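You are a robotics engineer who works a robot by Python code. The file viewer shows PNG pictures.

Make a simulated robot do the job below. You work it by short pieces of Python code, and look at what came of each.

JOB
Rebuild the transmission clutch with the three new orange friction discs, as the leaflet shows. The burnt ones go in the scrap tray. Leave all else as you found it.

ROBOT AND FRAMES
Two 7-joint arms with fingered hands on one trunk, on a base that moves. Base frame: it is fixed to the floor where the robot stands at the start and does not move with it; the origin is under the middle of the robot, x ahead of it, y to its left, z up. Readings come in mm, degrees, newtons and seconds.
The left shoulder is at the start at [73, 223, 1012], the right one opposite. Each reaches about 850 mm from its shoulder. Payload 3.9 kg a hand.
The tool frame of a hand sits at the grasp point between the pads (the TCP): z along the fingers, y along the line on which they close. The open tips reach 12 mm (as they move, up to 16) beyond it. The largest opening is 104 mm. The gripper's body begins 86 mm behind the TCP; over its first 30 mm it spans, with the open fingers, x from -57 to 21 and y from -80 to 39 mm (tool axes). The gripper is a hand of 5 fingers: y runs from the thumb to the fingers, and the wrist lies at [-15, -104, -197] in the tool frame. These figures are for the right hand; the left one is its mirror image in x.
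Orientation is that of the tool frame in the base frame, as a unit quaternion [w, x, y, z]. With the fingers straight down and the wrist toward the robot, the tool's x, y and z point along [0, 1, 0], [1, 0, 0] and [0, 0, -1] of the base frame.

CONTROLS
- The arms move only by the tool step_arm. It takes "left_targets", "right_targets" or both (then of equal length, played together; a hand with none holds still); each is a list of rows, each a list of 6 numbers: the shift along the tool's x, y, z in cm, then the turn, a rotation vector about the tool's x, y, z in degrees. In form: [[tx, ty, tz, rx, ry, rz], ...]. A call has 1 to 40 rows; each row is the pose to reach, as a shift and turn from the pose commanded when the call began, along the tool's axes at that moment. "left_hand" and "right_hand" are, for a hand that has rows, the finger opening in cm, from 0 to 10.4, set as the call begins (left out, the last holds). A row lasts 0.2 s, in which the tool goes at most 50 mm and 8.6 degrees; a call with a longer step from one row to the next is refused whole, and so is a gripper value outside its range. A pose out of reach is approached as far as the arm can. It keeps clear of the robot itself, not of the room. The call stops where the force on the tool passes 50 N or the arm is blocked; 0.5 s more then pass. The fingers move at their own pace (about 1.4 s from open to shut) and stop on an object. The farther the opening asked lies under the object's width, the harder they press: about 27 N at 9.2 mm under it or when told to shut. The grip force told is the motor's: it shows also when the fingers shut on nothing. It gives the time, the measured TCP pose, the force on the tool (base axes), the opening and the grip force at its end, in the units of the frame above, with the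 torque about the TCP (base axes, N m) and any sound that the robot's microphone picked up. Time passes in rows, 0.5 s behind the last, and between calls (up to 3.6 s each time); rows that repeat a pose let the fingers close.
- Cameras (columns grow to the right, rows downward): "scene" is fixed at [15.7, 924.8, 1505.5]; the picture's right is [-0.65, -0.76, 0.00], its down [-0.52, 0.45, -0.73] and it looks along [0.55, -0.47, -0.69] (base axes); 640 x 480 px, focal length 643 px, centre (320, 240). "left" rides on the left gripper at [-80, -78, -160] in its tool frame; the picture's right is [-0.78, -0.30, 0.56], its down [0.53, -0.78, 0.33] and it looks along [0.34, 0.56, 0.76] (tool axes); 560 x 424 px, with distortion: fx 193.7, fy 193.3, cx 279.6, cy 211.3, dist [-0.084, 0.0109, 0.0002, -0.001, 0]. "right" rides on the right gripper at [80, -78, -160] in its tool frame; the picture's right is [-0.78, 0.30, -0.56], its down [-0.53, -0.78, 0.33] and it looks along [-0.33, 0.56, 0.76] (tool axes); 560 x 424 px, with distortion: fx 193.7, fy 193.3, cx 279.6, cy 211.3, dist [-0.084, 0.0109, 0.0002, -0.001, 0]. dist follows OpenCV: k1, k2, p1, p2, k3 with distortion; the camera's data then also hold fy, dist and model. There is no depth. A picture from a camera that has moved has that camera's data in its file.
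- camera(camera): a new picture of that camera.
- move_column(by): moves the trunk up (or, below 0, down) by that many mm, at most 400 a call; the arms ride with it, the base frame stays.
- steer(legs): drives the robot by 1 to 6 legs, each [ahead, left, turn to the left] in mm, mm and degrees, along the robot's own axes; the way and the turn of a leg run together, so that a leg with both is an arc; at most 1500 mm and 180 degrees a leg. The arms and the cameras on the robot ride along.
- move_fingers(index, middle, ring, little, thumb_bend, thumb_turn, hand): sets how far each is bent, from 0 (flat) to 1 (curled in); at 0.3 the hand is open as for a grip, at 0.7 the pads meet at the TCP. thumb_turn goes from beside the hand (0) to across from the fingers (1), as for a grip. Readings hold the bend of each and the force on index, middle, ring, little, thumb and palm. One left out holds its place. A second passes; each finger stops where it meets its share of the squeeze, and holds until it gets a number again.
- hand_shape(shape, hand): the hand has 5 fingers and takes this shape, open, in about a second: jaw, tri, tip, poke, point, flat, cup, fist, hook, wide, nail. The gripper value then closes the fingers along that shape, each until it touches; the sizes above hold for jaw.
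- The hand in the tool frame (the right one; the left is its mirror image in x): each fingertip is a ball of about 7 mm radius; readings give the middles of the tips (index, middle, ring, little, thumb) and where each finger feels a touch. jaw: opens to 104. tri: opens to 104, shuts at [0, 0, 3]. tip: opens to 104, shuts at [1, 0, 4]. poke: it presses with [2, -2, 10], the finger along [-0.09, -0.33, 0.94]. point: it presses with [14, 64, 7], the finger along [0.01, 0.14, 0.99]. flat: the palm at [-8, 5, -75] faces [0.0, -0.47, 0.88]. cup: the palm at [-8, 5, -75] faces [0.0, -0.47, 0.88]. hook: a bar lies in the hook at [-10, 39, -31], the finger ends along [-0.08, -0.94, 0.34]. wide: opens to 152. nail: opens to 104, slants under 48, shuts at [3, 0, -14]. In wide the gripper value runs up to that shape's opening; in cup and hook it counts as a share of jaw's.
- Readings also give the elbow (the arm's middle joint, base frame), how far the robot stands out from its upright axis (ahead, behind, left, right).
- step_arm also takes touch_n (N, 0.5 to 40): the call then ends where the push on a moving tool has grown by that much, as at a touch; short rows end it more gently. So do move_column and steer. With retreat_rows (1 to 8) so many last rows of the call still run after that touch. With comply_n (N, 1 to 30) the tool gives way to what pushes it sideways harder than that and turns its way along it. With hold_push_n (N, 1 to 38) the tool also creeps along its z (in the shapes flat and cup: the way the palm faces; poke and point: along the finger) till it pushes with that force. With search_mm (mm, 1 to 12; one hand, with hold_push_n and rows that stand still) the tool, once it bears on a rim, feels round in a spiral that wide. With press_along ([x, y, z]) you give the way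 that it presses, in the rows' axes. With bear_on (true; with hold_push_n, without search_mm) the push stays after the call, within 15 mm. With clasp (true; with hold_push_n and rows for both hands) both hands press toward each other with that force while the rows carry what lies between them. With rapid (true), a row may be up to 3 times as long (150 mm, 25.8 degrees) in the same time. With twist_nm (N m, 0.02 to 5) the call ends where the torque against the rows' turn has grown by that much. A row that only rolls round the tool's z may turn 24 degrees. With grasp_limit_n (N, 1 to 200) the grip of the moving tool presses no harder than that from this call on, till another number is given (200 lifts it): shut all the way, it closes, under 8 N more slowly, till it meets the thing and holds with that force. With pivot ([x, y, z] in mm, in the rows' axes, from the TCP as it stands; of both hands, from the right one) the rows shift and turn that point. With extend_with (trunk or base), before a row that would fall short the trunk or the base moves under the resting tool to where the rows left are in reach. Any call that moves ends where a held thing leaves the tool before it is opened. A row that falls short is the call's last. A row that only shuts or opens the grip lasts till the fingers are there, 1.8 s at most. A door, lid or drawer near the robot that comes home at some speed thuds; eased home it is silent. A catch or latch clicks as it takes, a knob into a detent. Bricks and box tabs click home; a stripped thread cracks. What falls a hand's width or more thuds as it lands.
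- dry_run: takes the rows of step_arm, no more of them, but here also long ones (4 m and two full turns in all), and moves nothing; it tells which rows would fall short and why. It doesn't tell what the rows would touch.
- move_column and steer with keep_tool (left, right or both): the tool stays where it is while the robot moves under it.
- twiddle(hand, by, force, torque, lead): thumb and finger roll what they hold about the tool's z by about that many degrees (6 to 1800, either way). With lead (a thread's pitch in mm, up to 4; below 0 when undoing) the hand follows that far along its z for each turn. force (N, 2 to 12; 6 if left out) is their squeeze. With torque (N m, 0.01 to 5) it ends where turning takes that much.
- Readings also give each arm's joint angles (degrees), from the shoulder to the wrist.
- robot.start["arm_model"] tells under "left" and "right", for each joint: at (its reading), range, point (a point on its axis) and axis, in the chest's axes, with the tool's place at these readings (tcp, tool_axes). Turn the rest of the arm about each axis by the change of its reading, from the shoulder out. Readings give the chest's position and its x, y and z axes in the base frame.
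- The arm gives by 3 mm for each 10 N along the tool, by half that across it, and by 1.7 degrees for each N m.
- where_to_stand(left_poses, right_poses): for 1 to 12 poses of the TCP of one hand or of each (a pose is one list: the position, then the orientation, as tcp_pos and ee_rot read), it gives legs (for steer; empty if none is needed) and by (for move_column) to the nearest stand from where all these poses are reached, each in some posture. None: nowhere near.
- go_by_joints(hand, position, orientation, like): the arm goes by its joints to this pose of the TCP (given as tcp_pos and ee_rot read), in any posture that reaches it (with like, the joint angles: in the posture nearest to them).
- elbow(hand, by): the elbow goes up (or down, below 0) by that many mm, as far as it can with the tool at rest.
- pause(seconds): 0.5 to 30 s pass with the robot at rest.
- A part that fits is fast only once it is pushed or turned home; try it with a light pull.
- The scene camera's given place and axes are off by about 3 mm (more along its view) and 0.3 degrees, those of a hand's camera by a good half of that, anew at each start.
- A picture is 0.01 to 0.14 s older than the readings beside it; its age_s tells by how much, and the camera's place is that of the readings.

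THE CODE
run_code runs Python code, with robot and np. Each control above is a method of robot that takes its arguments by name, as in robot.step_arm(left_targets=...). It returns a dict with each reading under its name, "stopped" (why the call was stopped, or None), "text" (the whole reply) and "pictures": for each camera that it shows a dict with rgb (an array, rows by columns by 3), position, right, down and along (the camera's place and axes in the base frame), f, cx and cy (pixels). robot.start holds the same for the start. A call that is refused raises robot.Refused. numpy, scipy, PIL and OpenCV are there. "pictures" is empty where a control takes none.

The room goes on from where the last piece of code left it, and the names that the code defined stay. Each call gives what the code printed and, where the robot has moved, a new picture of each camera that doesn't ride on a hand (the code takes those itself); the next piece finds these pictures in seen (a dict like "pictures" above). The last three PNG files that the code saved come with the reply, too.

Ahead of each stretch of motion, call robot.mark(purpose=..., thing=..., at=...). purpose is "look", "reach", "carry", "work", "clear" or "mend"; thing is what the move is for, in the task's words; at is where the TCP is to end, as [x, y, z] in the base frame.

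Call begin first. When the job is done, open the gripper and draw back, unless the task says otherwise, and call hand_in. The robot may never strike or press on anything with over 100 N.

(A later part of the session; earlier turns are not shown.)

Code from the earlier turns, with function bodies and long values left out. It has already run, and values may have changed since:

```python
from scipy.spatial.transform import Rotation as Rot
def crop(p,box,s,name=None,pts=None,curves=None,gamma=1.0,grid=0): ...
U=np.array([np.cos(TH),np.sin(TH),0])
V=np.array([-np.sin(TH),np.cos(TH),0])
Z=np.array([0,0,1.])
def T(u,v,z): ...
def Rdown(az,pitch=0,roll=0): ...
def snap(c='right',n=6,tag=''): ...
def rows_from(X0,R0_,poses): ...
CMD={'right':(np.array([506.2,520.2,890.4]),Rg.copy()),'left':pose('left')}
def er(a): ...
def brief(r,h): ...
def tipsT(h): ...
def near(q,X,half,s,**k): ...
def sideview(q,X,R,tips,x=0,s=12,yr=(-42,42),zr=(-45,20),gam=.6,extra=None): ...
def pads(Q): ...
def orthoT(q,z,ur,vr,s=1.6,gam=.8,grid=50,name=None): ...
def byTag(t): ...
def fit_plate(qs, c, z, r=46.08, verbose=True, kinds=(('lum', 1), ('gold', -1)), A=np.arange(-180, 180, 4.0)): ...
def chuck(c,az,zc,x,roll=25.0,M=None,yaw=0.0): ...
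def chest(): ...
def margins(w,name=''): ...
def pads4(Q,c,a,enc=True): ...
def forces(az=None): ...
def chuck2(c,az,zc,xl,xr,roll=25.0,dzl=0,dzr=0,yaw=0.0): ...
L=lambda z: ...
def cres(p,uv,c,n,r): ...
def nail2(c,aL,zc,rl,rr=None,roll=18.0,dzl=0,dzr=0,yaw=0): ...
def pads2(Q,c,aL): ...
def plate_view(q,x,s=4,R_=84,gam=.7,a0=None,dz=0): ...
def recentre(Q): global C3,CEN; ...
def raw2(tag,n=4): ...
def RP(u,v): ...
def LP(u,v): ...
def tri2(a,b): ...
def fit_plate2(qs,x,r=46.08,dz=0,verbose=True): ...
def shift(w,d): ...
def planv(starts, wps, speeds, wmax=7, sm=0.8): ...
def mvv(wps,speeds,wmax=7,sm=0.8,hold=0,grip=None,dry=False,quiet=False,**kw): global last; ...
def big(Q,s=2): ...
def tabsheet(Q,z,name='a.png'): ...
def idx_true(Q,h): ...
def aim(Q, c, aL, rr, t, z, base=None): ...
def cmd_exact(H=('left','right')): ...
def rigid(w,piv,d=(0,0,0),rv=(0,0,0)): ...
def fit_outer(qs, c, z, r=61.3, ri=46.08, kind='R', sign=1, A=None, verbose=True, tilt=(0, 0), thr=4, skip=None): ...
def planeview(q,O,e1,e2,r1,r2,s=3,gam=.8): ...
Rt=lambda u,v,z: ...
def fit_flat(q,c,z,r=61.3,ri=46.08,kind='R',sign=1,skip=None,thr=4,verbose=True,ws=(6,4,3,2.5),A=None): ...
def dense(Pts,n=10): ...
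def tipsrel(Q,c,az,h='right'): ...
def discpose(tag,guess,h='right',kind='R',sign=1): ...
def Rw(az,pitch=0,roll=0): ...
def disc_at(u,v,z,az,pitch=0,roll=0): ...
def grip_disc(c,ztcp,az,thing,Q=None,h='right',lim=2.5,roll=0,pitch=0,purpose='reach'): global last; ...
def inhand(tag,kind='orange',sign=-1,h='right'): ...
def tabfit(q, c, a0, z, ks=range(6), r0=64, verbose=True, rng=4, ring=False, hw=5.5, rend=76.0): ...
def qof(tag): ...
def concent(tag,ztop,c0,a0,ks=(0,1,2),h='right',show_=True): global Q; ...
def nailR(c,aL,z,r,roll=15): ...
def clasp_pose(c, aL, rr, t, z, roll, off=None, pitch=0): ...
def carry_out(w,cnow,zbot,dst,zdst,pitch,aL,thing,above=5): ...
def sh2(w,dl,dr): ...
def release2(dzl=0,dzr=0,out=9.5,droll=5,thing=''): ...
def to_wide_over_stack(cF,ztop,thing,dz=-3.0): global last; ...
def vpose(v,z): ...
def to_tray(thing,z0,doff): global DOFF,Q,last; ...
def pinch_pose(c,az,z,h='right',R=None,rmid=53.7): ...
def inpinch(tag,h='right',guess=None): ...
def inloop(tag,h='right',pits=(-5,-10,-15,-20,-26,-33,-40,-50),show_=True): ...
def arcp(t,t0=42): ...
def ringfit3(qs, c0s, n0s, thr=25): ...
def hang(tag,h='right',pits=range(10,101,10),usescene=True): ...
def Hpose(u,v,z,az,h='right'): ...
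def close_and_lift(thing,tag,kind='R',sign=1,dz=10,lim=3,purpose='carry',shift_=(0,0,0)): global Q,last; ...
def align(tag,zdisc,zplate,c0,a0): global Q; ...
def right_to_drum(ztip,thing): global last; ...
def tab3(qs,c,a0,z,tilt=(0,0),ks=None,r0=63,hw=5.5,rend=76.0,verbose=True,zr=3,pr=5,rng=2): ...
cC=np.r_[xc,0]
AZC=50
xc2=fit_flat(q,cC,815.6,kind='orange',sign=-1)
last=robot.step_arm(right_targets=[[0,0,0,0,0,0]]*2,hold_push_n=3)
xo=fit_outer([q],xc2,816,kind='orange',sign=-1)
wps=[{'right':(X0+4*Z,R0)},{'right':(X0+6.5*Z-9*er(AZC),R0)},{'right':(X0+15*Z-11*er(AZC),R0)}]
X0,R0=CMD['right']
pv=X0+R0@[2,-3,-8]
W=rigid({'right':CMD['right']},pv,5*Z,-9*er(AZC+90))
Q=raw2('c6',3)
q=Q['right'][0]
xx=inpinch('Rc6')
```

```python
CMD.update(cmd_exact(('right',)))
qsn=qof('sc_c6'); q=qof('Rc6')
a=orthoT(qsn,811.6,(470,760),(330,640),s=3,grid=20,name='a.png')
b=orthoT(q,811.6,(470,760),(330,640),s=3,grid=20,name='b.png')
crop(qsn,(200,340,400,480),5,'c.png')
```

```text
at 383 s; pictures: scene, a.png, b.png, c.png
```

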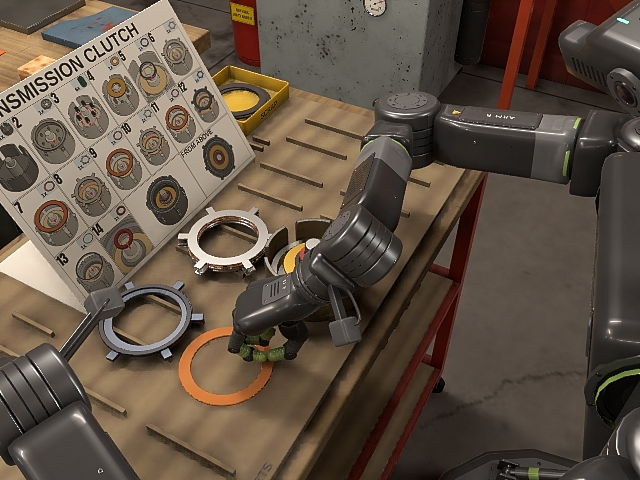

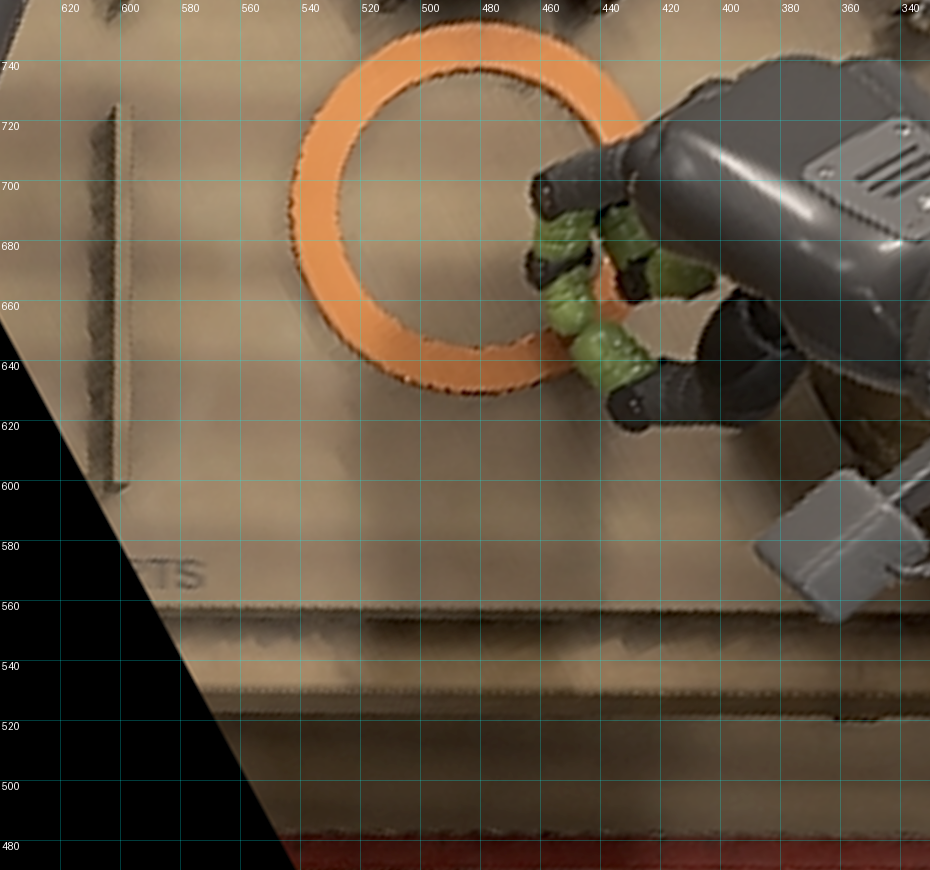

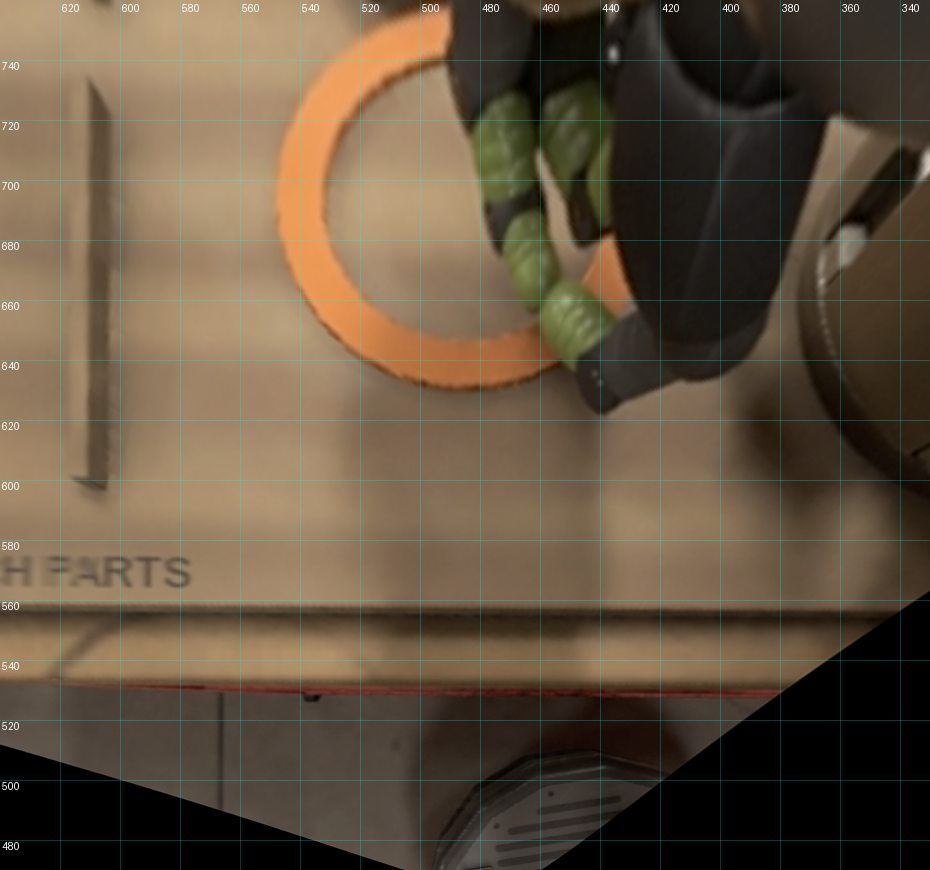

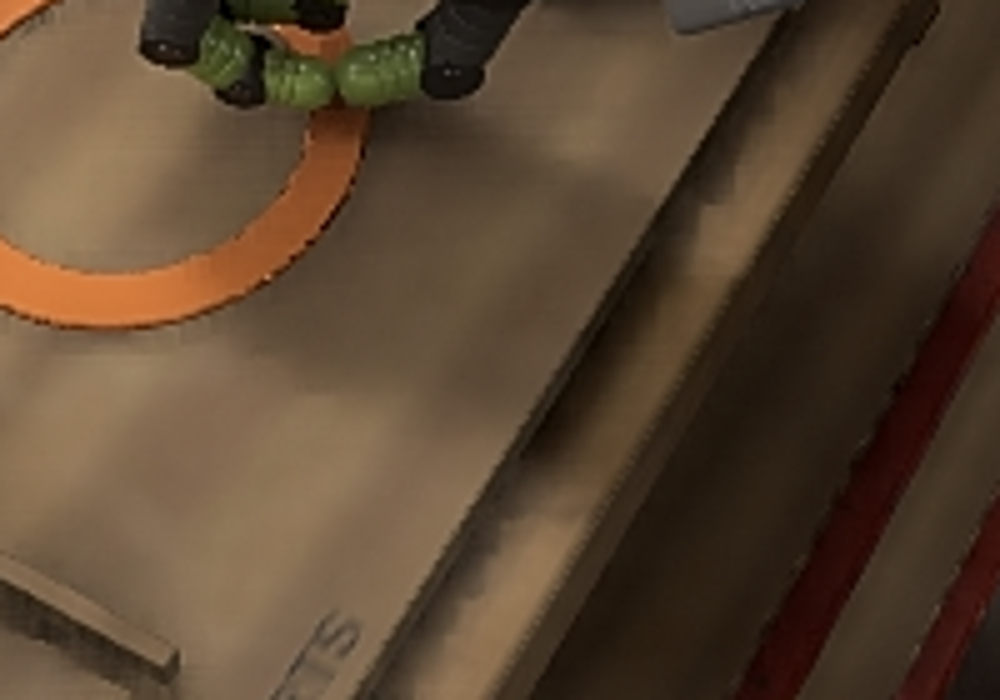

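```python
print(last['right_elbow'] if 'right_elbow' in last else [k for k in last if 'elbow' in k])
for az in (45,50,55,60):
    for c in (T(577,484,0),T(577,500,0)):
        margins(pinch_pose(c,az,814,'right'),'az %d v %d'%(az,c@V))
xc2=fit_flat(qof('Rc6'),T(688,484,0),815.6,kind='orange',sign=-1); tipsrel(Q,xc2,50)
w1=pinch_pose(T(577,488,0),52,822,'right')
ps=mvv([w1],[20],dry=True)
r=robot.dry_run(right_targets=rows_from(*CMD['right'],[w1['right']])); print({k:r[k] for k in r if k not in('pictures',)})
```

```text
[538.4, 305.7, 970.0]
az 45 v 484 r q[91, -1, -85, 117, -136, 105, -86] err 0.0 margin 10(j6)
az 45 v 500 r q[91, -3, -85, 114, -136, 105, -87] err 0.0 margin 10(j6)
az 50 v 484 r q[91, 2, -85, 119, -135, 101, -91] err 0.0 margin 14(j6)
az 50 v 500 r q[92, -1, -85, 116, -136, 101, -91] err 0.0 margin 14(j6)
az 55 v 484 r q[92, 4, -85, 120, -135, 97, -95] err 0.0 margin 18(j6)
az 55 v 500 r q[92, 2, -85, 117, -135, 97, -96] err 0.0 margin 18(j6)
az 60 v 484 r q[92, 7, -85, 121, -134, 93, -100] err 0.0 margin 22(j6)
az 60 v 500 r q[92, 4, -85, 118, -134, 93, -101] err 0.0 margin 22(j6)
Rc6 flat ring [470.21 700.04] uv 689.9 485.0 mad 0.13 28 42
cam tcp [436.7 659.9 821.8] tips [[4.0, -48.2, 836.0], [-9.6, -59.2, 868.5], [-25.4, -62.3, 876.4], [-36.4, -64.0, 883.0], [2.3, -62.4, 836.4]]
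8 rows every row is in reach
right fingertips at the last pose, as now bent (base frame): [[333.0, 625.0, 822.0], [338.0, 610.0, 855.0], [349.0, 598.0, 863.0], [357.0, 591.0, 870.0], [326.0, 614.0, 823.0]]
{'stopped': None, 'text': 'every row is in reach\nright fingertips at the last pose, as now bent (base frame): [[333.0, 625.0, 822.0], [338.0, 610.0, 855.0], [349.0, 598.0, 863.0], [357.0, 591.0, 870.0], [326.0, 614.0, 823.0]]', 'every row is in reach': '', 'right fingertips at the last pose, as now bent (base frame)': [[333.0, 625.0, 822.0], [338.0, 610.0, 855.0], [349.0, 598.0, 863.0], [357.0, 591.0, 870.0], [326.0, 614.0, 823.0]]}
at 383 s; pictures: scene
```

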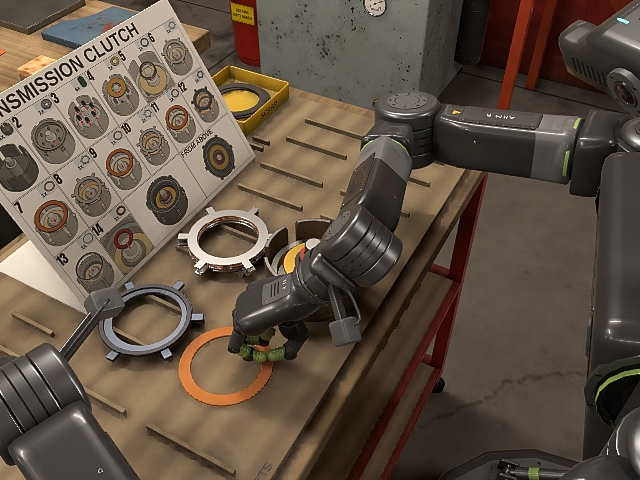

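```python
R0=CMD['right'][1]; print(np.degrees(np.arcsin(R0[2,1])))
Rp=Rot.from_rotvec(-2.5*er(AZC+90),degrees=True).as_matrix()@Rdown(AZC)
c0=T(689.0,484.5,0)
G=pinch_pose(c0+1.2*er(AZC),AZC,818.6,'right',R=Rp)
robot.mark(purpose='mend',thing='third new friction disc',at=G['right'][0].round(0).tolist())
r=mvv([shift(G,11*Z),G],[2.5,4.5],sm=0.5,grip=2.5,grasp_limit_n=200)
r=mvv([G],[3],sm=0.3,hold=3,grip=0,grasp_limit_n=5)
if last['right_finger_force']<4: last=robot.pause(seconds=0.5); brief(last,'right')
if 7<last['right_grip_width']<15:
    G2=shift(G,2.5*Z-6*U); G3=shift(G,2.5*Z+T(577,487,0)-c0)
    robot.mark(purpose='carry',thing='third new friction disc',at=G3['right'][0].round(0).tolist())
    r=mvv([G2,G3],[4,14],sm=1.2)
Q=raw2('c7',3); q=Q['right'][0]
xx=inpinch('Rc7'); tipsrel(Q,xx[0],AZC)
p=snap('scene',4,'sc_c7'); near(qof('sc_c7'),xx[0][:3]-20*er(AZC),65,7,name='b.png')
```

```text
3.465431395225763
rows 6 stopped: None clock 384.5 heard None []
  right tcp [439.5, 658.2, 805.3] F [-0.7, 0.0, 2.4] M [-0.02, 0.0, -0.01] w 25.2 gf 0.1 ff [0.0, 0.0, 0.1, 0.0, 1.7, 0.0]
      idx [1.8, 20.1, -14.2] thumb [1.8, -21.4, -15.4] touch [None, None, None, None, [-0.4, -22.6, -7.3]] q [93.0, 10.0, -83.0, 107.0, -136.0, 87.0, -106.0]
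      err [ 0.4 -0.3  1.1] [-0.  -0.2  0. ]
rows 4 stopped: None clock 386.2 heard None []
  right tcp [439.2, 658.3, 805.3] F [-0.05, -0.64, 2.06] M [0.05, 0.0, 0.04] w 8.4 gf 4.5 ff [7.3, 0.0, 0.0, 0.1, 9.2, 0.1]
      idx [2.2, 9.9, -13.0] thumb [2.6, -14.1, -14.4] touch [[-0.2, 5.4, -6.5], None, None, None, [0.8, -10.3, -7.9]] q [93.0, 10.0, -83.0, 107.0, -136.0, 87.0, -106.0]
      err [ 0.1 -0.2  1.1] [-0.  -0.2  0. ]
rows 12 stopped: None clock 389.0 heard None []
  right tcp [334.0, 620.1, 808.0] F [1.2, -0.3, 0.1] M [0.02, 0.0, 0.01] w 8.5 gf 5.0 ff [5.6, 0.0, 0.0, 0.0, 7.1, 0.0]
      idx [2.2, 9.9, -13.0] thumb [2.6, -14.1, -14.4] touch [[-0.2, 4.5, -7.9], None, None, None, [1.3, -8.3, -8.0]] q [98.0, 2.0, -89.0, 121.0, -133.0, 98.0, -85.0]
      err [ 0.4 -0.6  1.3] [-0.4  0.2  0. ]
Rc7 centre in tool [-5.4 51.9 -7.4] pitch(far up) -3.0 roll(+x up) -0.2 world [370.1 657.5 817.1] uv [581.1 481.2] score 20.2
cam tcp [332.9 621.4 807.5] tips [[7.6, -42.2, 820.9], [-2.3, -56.5, 864.7], [-20.1, -59.2, 870.3], [-32.1, -60.7, 877.1], [8.0, -66.2, 821.3]]
at 389 s; pictures: scene, a.png, b.png
```

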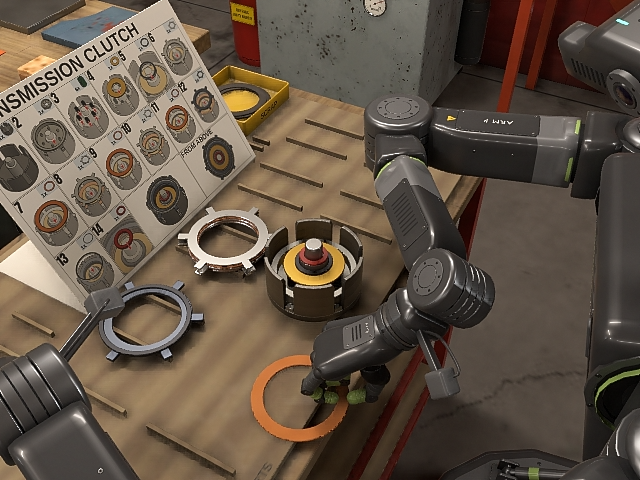

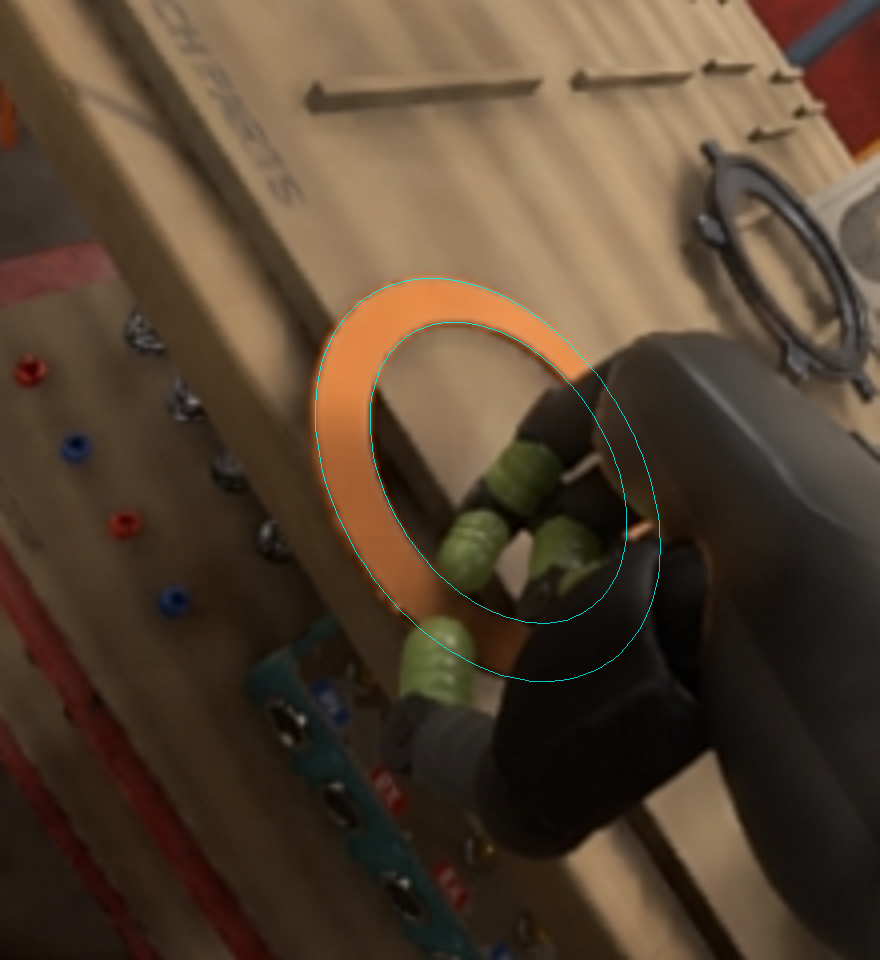

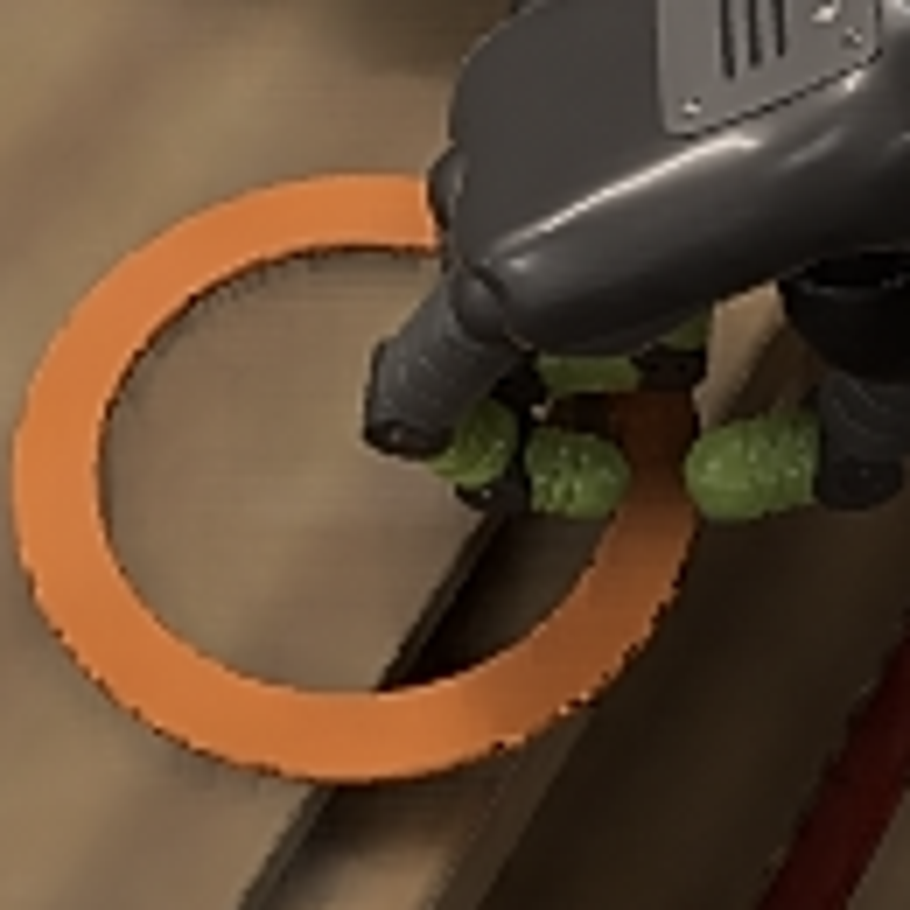

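```python
X0,R0=CMD['right']
G1={'right':(X0-1.5*er(AZC)-1*Z,R0)}; G2={'right':(X0-3.0*er(AZC)-10.0*Z,R0)}
robot.mark(purpose='reach',thing='third new friction disc',at=G2['right'][0].round(0).tolist())
r=mvv([G1,G2],[1.2,3],sm=0.4,grip=2.2,grasp_limit_n=200)
Q=raw2('c8',3); xx=inpinch('Rc8',guess=0); tipsrel(Q,xx[0],AZC)
p=snap('scene',4,'sc_c8'); near(qof('sc_c8'),xx[0][:3]-40*er(AZC),45,10,name='b.png')
```

```text
rows 6 stopped: None clock 391.4 heard None []
  right tcp [332.5, 619.2, 800.6] F [0.1, 0.7, 7.1] M [0.12, -0.12, -0.02] w 23.2 gf 0.0 ff [5.7, 0.0, 0.0, 0.1, 0.1, 0.0]
      idx [1.3, 19.7, -14.0] thumb [2.6, -19.1, -14.6] touch [[1.9, 29.5, -10.3], None, None, None, None] q [97.0, 2.0, -90.0, 121.0, -134.0, 98.0, -84.0]
      err [0.8 0.8 3.9] [ 0.3 -0.  -0. ]
Rc8 centre in tool [ -5.3  53.2 -14.1] pitch(far up) -3.2 roll(+x up) -0.1 world [369.4 655.3 818. ] uv [579.7 479.4] score 20.8
cam tcp [331.7 618.6 801.2] tips [[6.5, -33.4, 816.2], [-2.3, -57.7, 847.8], [-20.1, -61.2, 855.7], [-30.4, -64.3, 862.7], [7.8, -72.2, 814.9]]
at 391 s; pictures: scene, a.png, b.png
```

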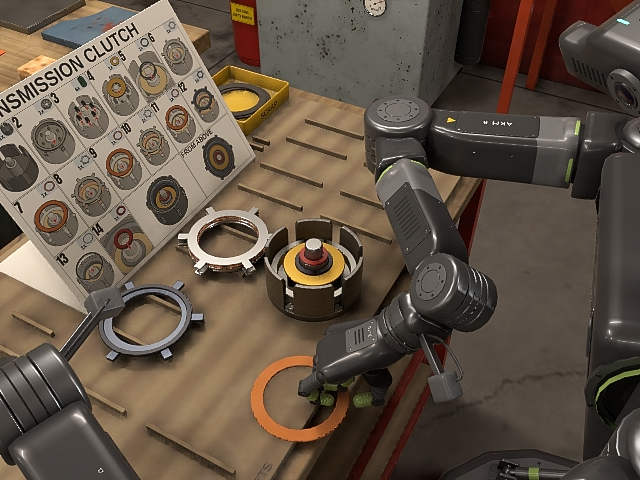

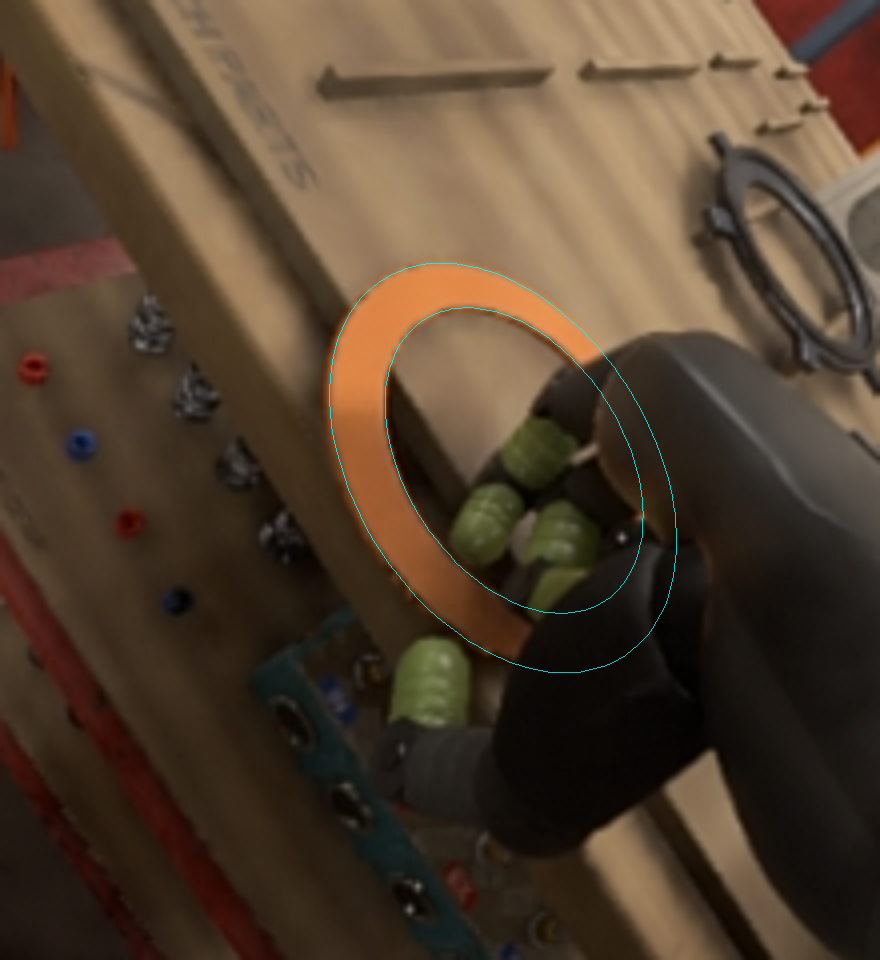

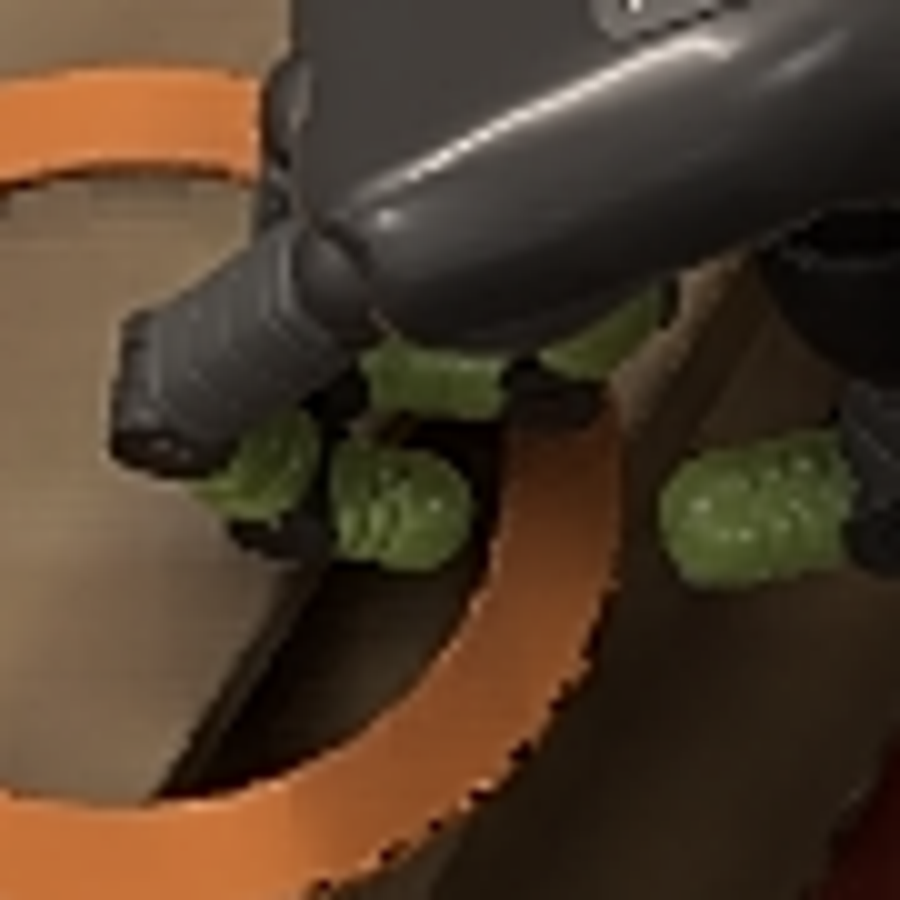

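```python
X0,R0=CMD['right']
G={'right':(X0-6.5*er(AZC)+0.3*Z,R0)}
r=mvv([G],[3],sm=0.4)
Q=raw2('c9',3); xx=inpinch('Rc9',guess=0); tipsrel(Q,xx[0],AZC)
```

```text
rows 3 stopped: None clock 392.5 heard None []
  right tcp [328.3, 614.7, 799.4] F [1.2, 2.2, 5.4] M [0.13, -0.09, -0.01] w 22.8 gf 0.0 ff [5.4, 0.0, 0.0, 0.0, 0.0, 0.1]
      idx [2.5, 20.2, -12.5] thumb [2.6, -19.1, -14.6] touch [[1.1, 34.4, -11.1], None, None, None, None] q [97.0, 2.0, -90.0, 122.0, -135.0, 98.0, -83.0]
      err [0.8 1.3 2.4] [ 0.4 -0.2  0.1]
Rc9 centre in tool [  2.2  28.9 -44.2] pitch(far up) -10.3 roll(+x up) 0.1 world [343.6 637.7 847.2] uv [549.3 472.3] score 17.6
cam tcp [328.  616.1 801.5] tips [[0.4, -7.0, 815.1], [-9.5, -32.0, 848.0], [-27.4, -35.6, 855.9], [-37.7, -38.7, 862.9], [0.6, -46.4, 815.1]]
at 393 s; pictures: scene, a.png
```

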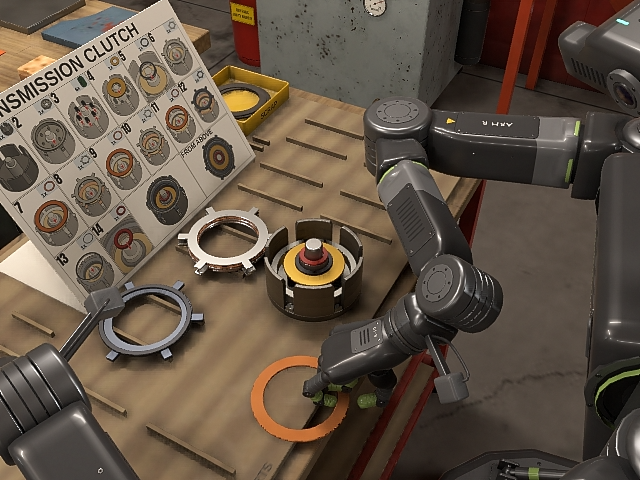

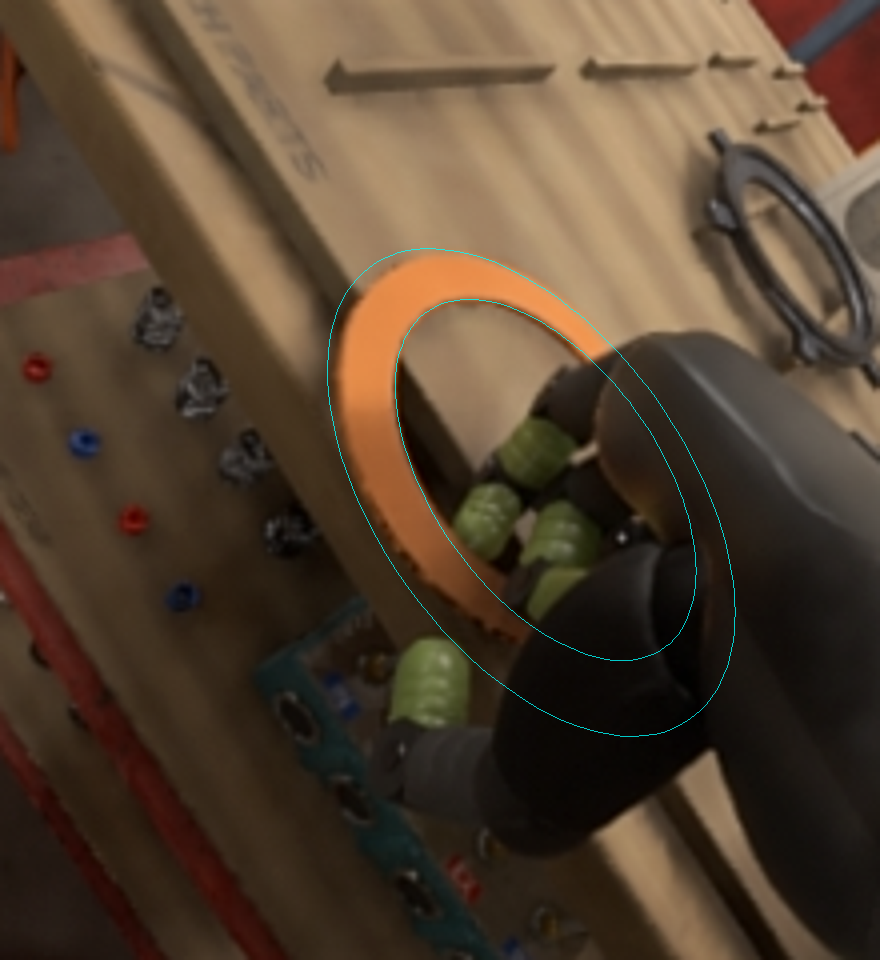

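```python
X0,R0=CMD['right']
r=mvv([{'right':(X0+1.0*er(AZC),R0)}],[3],sm=0.3,hold=4,grip=0,grasp_limit_n=5)
if last['right_finger_force']<4: last=robot.pause(seconds=0.5); brief(last,'right')
Q=raw2('c10',3); q=Q['right'][0]
xo=fit_outer([q],T(575,477,0),817,kind='orange',sign=-1); tipsrel(Q,xo,AZC)
crop(q,(170,90,390,330),4,'a.png',gamma=.9)
p=snap('scene',4,'sc_c10'); near(qof('sc_c10'),xo[:3]-40*er(AZC),45,10,name='b.png')
```

```text
rows 5 stopped: None clock 394.1 heard None []
  right tcp [327.9, 615.1, 800.0] F [0.47, 1.32, 3.84] M [0.02, -0.1, 0.01] w 21.7 gf 5.0 ff [4.0, 0.1, 0.0, 0.0, 0.0, 0.0]
      idx [1.9, 19.9, -14.2] thumb [3.0, -14.5, -15.5] touch [[0.8, 35.6, -11.5], None, None, None, None] q [97.0, 2.0, -90.0, 122.0, -134.0, 98.0, -84.0]
      err [-0.2  0.9  3. ] [ 0.1 -0.1  0.1]
ring [369.09 656.4  816.84] uv 579.8 480.5 slope deg (far, left) [-0.4 -0. ] mad 0.12 [(25, 37)]
cam tcp [328.  616.4 799.6] tips [[7.6, -37.9, 814.7], [-1.8, -62.3, 846.1], [-19.4, -67.4, 855.4], [-30.0, -68.9, 861.1], [8.7, -72.3, 814.4]]
at 397 s; pictures: scene, a.png, b.png
```

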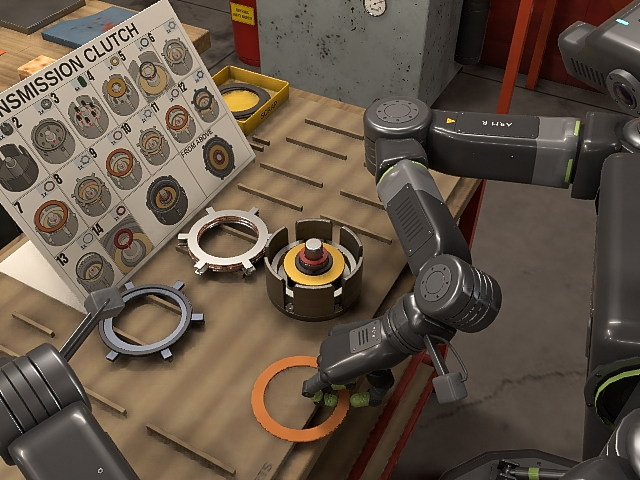

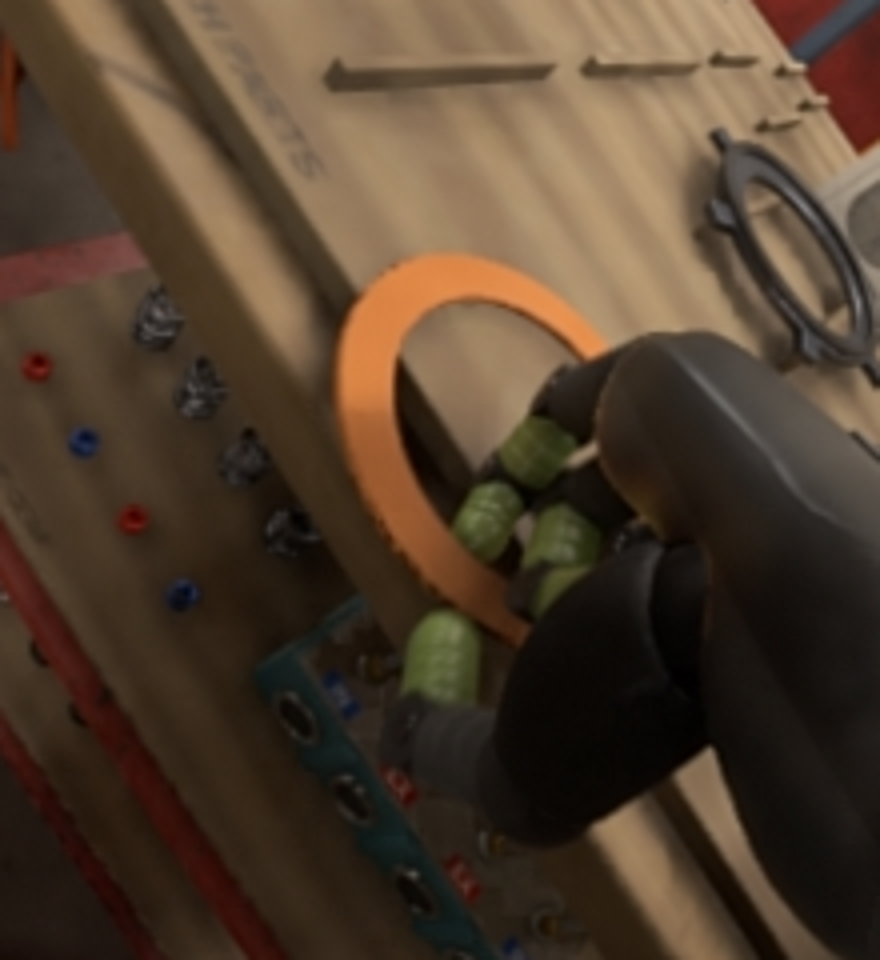

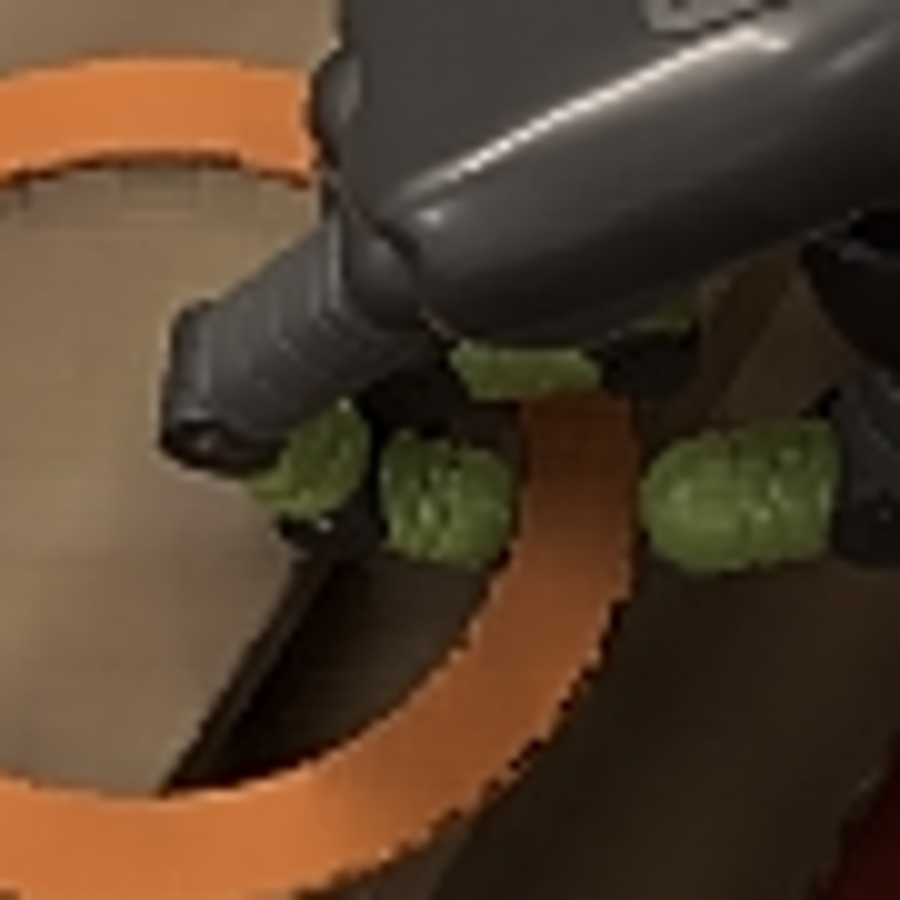

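```python
X0,R0=CMD['right']; pv=X0+R0@[2.5,3,-14]
G=rigid({'right':CMD['right']},pv,-5*er(AZC)-0.3*Z,-8*er(AZC+90))
r=mvv([G],[2.5],wmax=3,sm=0.5,hold=2)
Q=raw2('c11',3); q=Q['right'][0]
xo=fit_outer([q],T(575,477,0),817,kind='orange',sign=-1); tipsrel(Q,xo,AZC)
crop(q,(170,90,390,330),4,'a.png',gamma=.9)
p=snap('scene',4,'sc_c11'); near(qof('sc_c11'),xo[:3]-40*er(AZC),45,10,name='b.png')
```

```text
rows 6 stopped: None clock 400.8 heard None []
  right tcp [325.7, 612.3, 796.2] F [-0.23, 0.05, 0.51] M [0.03, -0.02, 0.02] w 15.3 gf 2.9 ff [1.1, 0.1, 0.0, 0.0, 1.2, 0.0]
      idx [2.6, 16.2, -14.4] thumb [2.9, -11.1, -15.4] touch [[3.3, 9.8, -14.2], None, None, None, [1.8, -4.9, -14.6]] q [101.0, 1.0, -98.0, 126.0, -141.0, 98.0, -75.0]
      err [-0.5  0.5 -0.3] [-0.2  0.1 -0. ]
ring [362.92 650.2  817.52] uv 571.8 476.9 slope deg (far, left) [3.6 0. ] mad 0.13 [(26, 34)]
cam tcp [326.4 612.5 797.1] tips [[6.3, -39.0, 814.2], [-3.6, -65.5, 849.6], [-21.3, -69.3, 855.7], [-32.6, -71.5, 861.0], [6.6, -66.0, 810.3]]
at 401 s; pictures: scene, a.png, b.png
```

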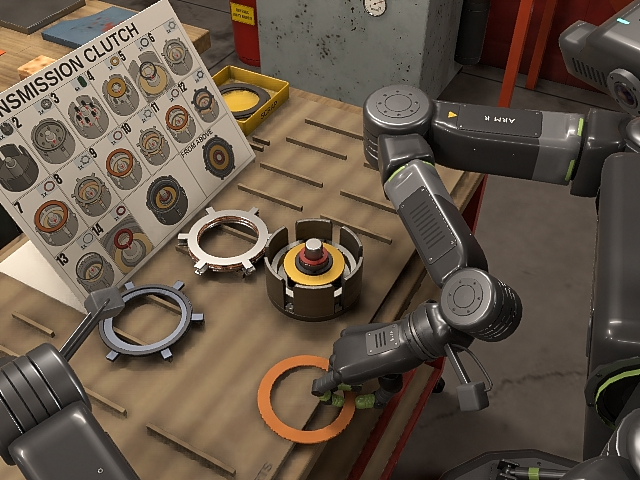

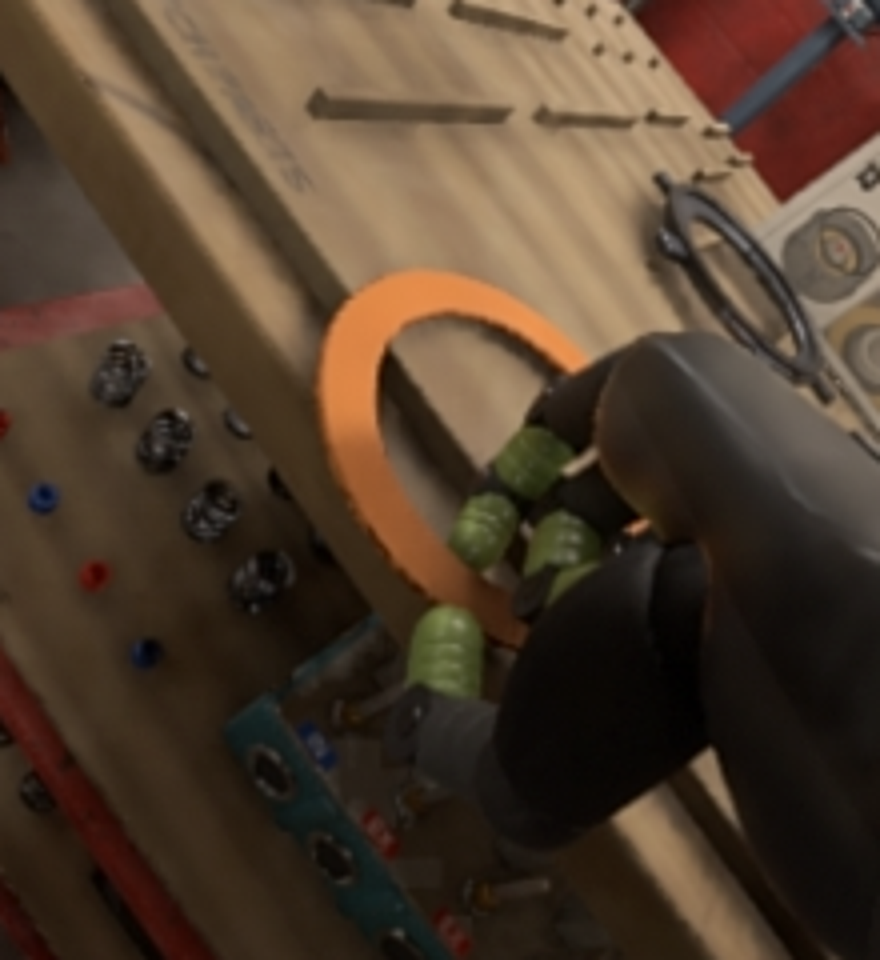

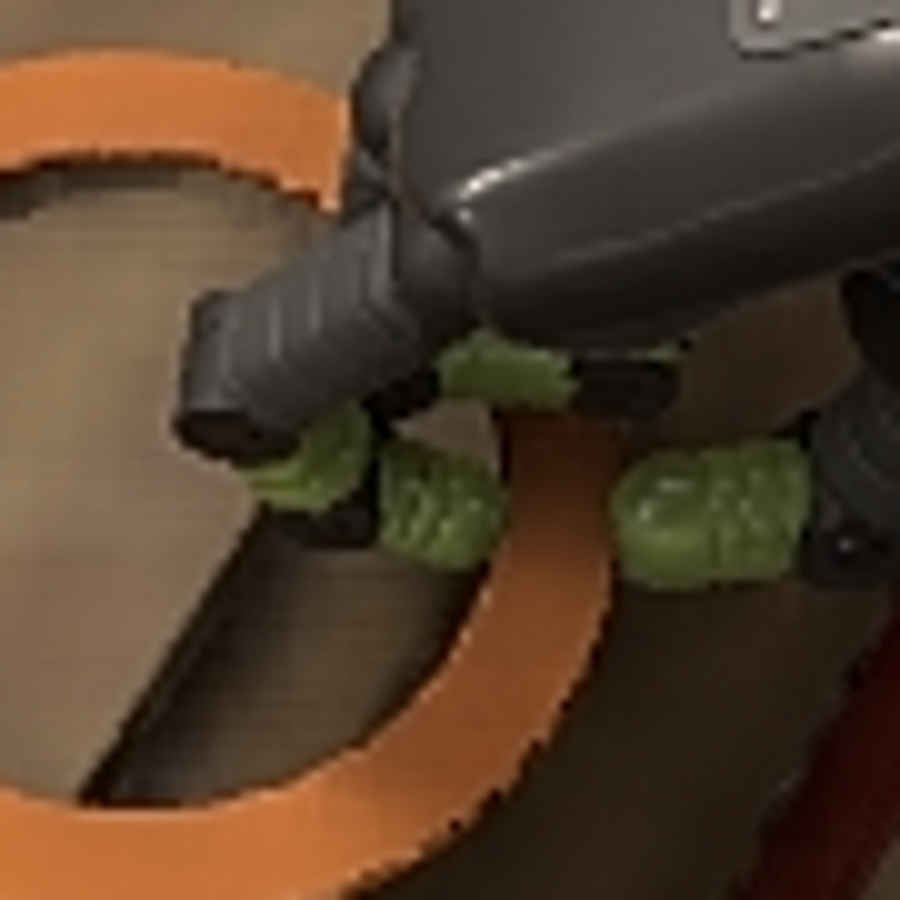

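```python
X0,R0=CMD['right']
G={'right':(X0-1.5*Z,R0)}
r=mvv([G],[1],sm=0.3,grip=2.05,grasp_limit_n=200)
r=mvv([G],[3],sm=0.3,hold=3,grip=0,grasp_limit_n=5)
if last['right_grip_width']>2: last=robot.pause(seconds=0.5); brief(last,'right')
Q=raw2('c12',3); q=Q['right'][0]
xo=fit_outer([q],xo,817.5,kind='orange',sign=-1); tipsrel(Q,xo,AZC)
crop(q,(170,90,390,330),4,'a.png',gamma=.9)
p=snap('scene',4,'sc_c12'); near(qof('sc_c12'),xo[:3]-40*er(AZC),45,10,name='b.png')
```

```text
rows 3 stopped: None clock 402.4 heard None []
  right tcp [327.1, 612.7, 794.9] F [0.4, -0.3, -0.4] M [0.0, 0.02, -0.04] w 21.2 gf 0.1 ff [0.0, 0.0, 0.1, 0.0, 0.1, 0.0]
      idx [3.0, 18.3, -13.9] thumb [2.1, -18.1, -15.0] touch None q [101.0, 1.0, -98.0, 126.0, -142.0, 98.0, -75.0]
      err [ 0.9  0.9 -0.1] [-0.2  0.1 -0. ]
rows 4 stopped: None clock 404.2 heard None []
  right tcp [327.1, 612.7, 794.8] F [0.09, 0.16, 0.18] M [0.0, 0.03, 0.01] w 10.9 gf 5.2 ff [0.4, 0.1, 0.1, 0.0, 0.5, 0.1]
      idx [4.5, 11.8, -13.8] thumb [2.8, -11.0, -15.6] touch [[3.8, 8.1, -20.1], None, None, None, [3.2, -6.4, -21.9]] q [101.0, 1.0, -98.0, 126.0, -142.0, 98.0, -75.0]
      err [ 0.9  0.9 -0.2] [-0.2  0.1 -0. ]
  right tcp [327.1, 612.7, 794.8] F [-0.07, 0.1, -0.12] M [0.0, -0.04, 0.01] w 8.0 gf 5.6 ff [0.3, 0.0, 0.1, 0.0, 0.2, 0.0]
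      idx [3.9, 9.9, -14.7] thumb [3.2, -8.0, -16.8] touch None q [101.0, 1.0, -98.0, 126.0, -142.0, 98.0, -75.0]
ring [358.86 649.01 821.13] uv 567.6 477.3 slope deg (far, left) [-2.4 -1.2] mad 0.02 [(26, 35)]
cam tcp [325.6 614.  796.5] tips [[6.9, -41.1, 812.8], [-4.8, -60.9, 850.9], [-22.5, -65.7, 857.5], [-32.9, -67.5, 861.4], [6.2, -59.1, 811.6]]
at 405 s; pictures: scene, a.png, b.png
```

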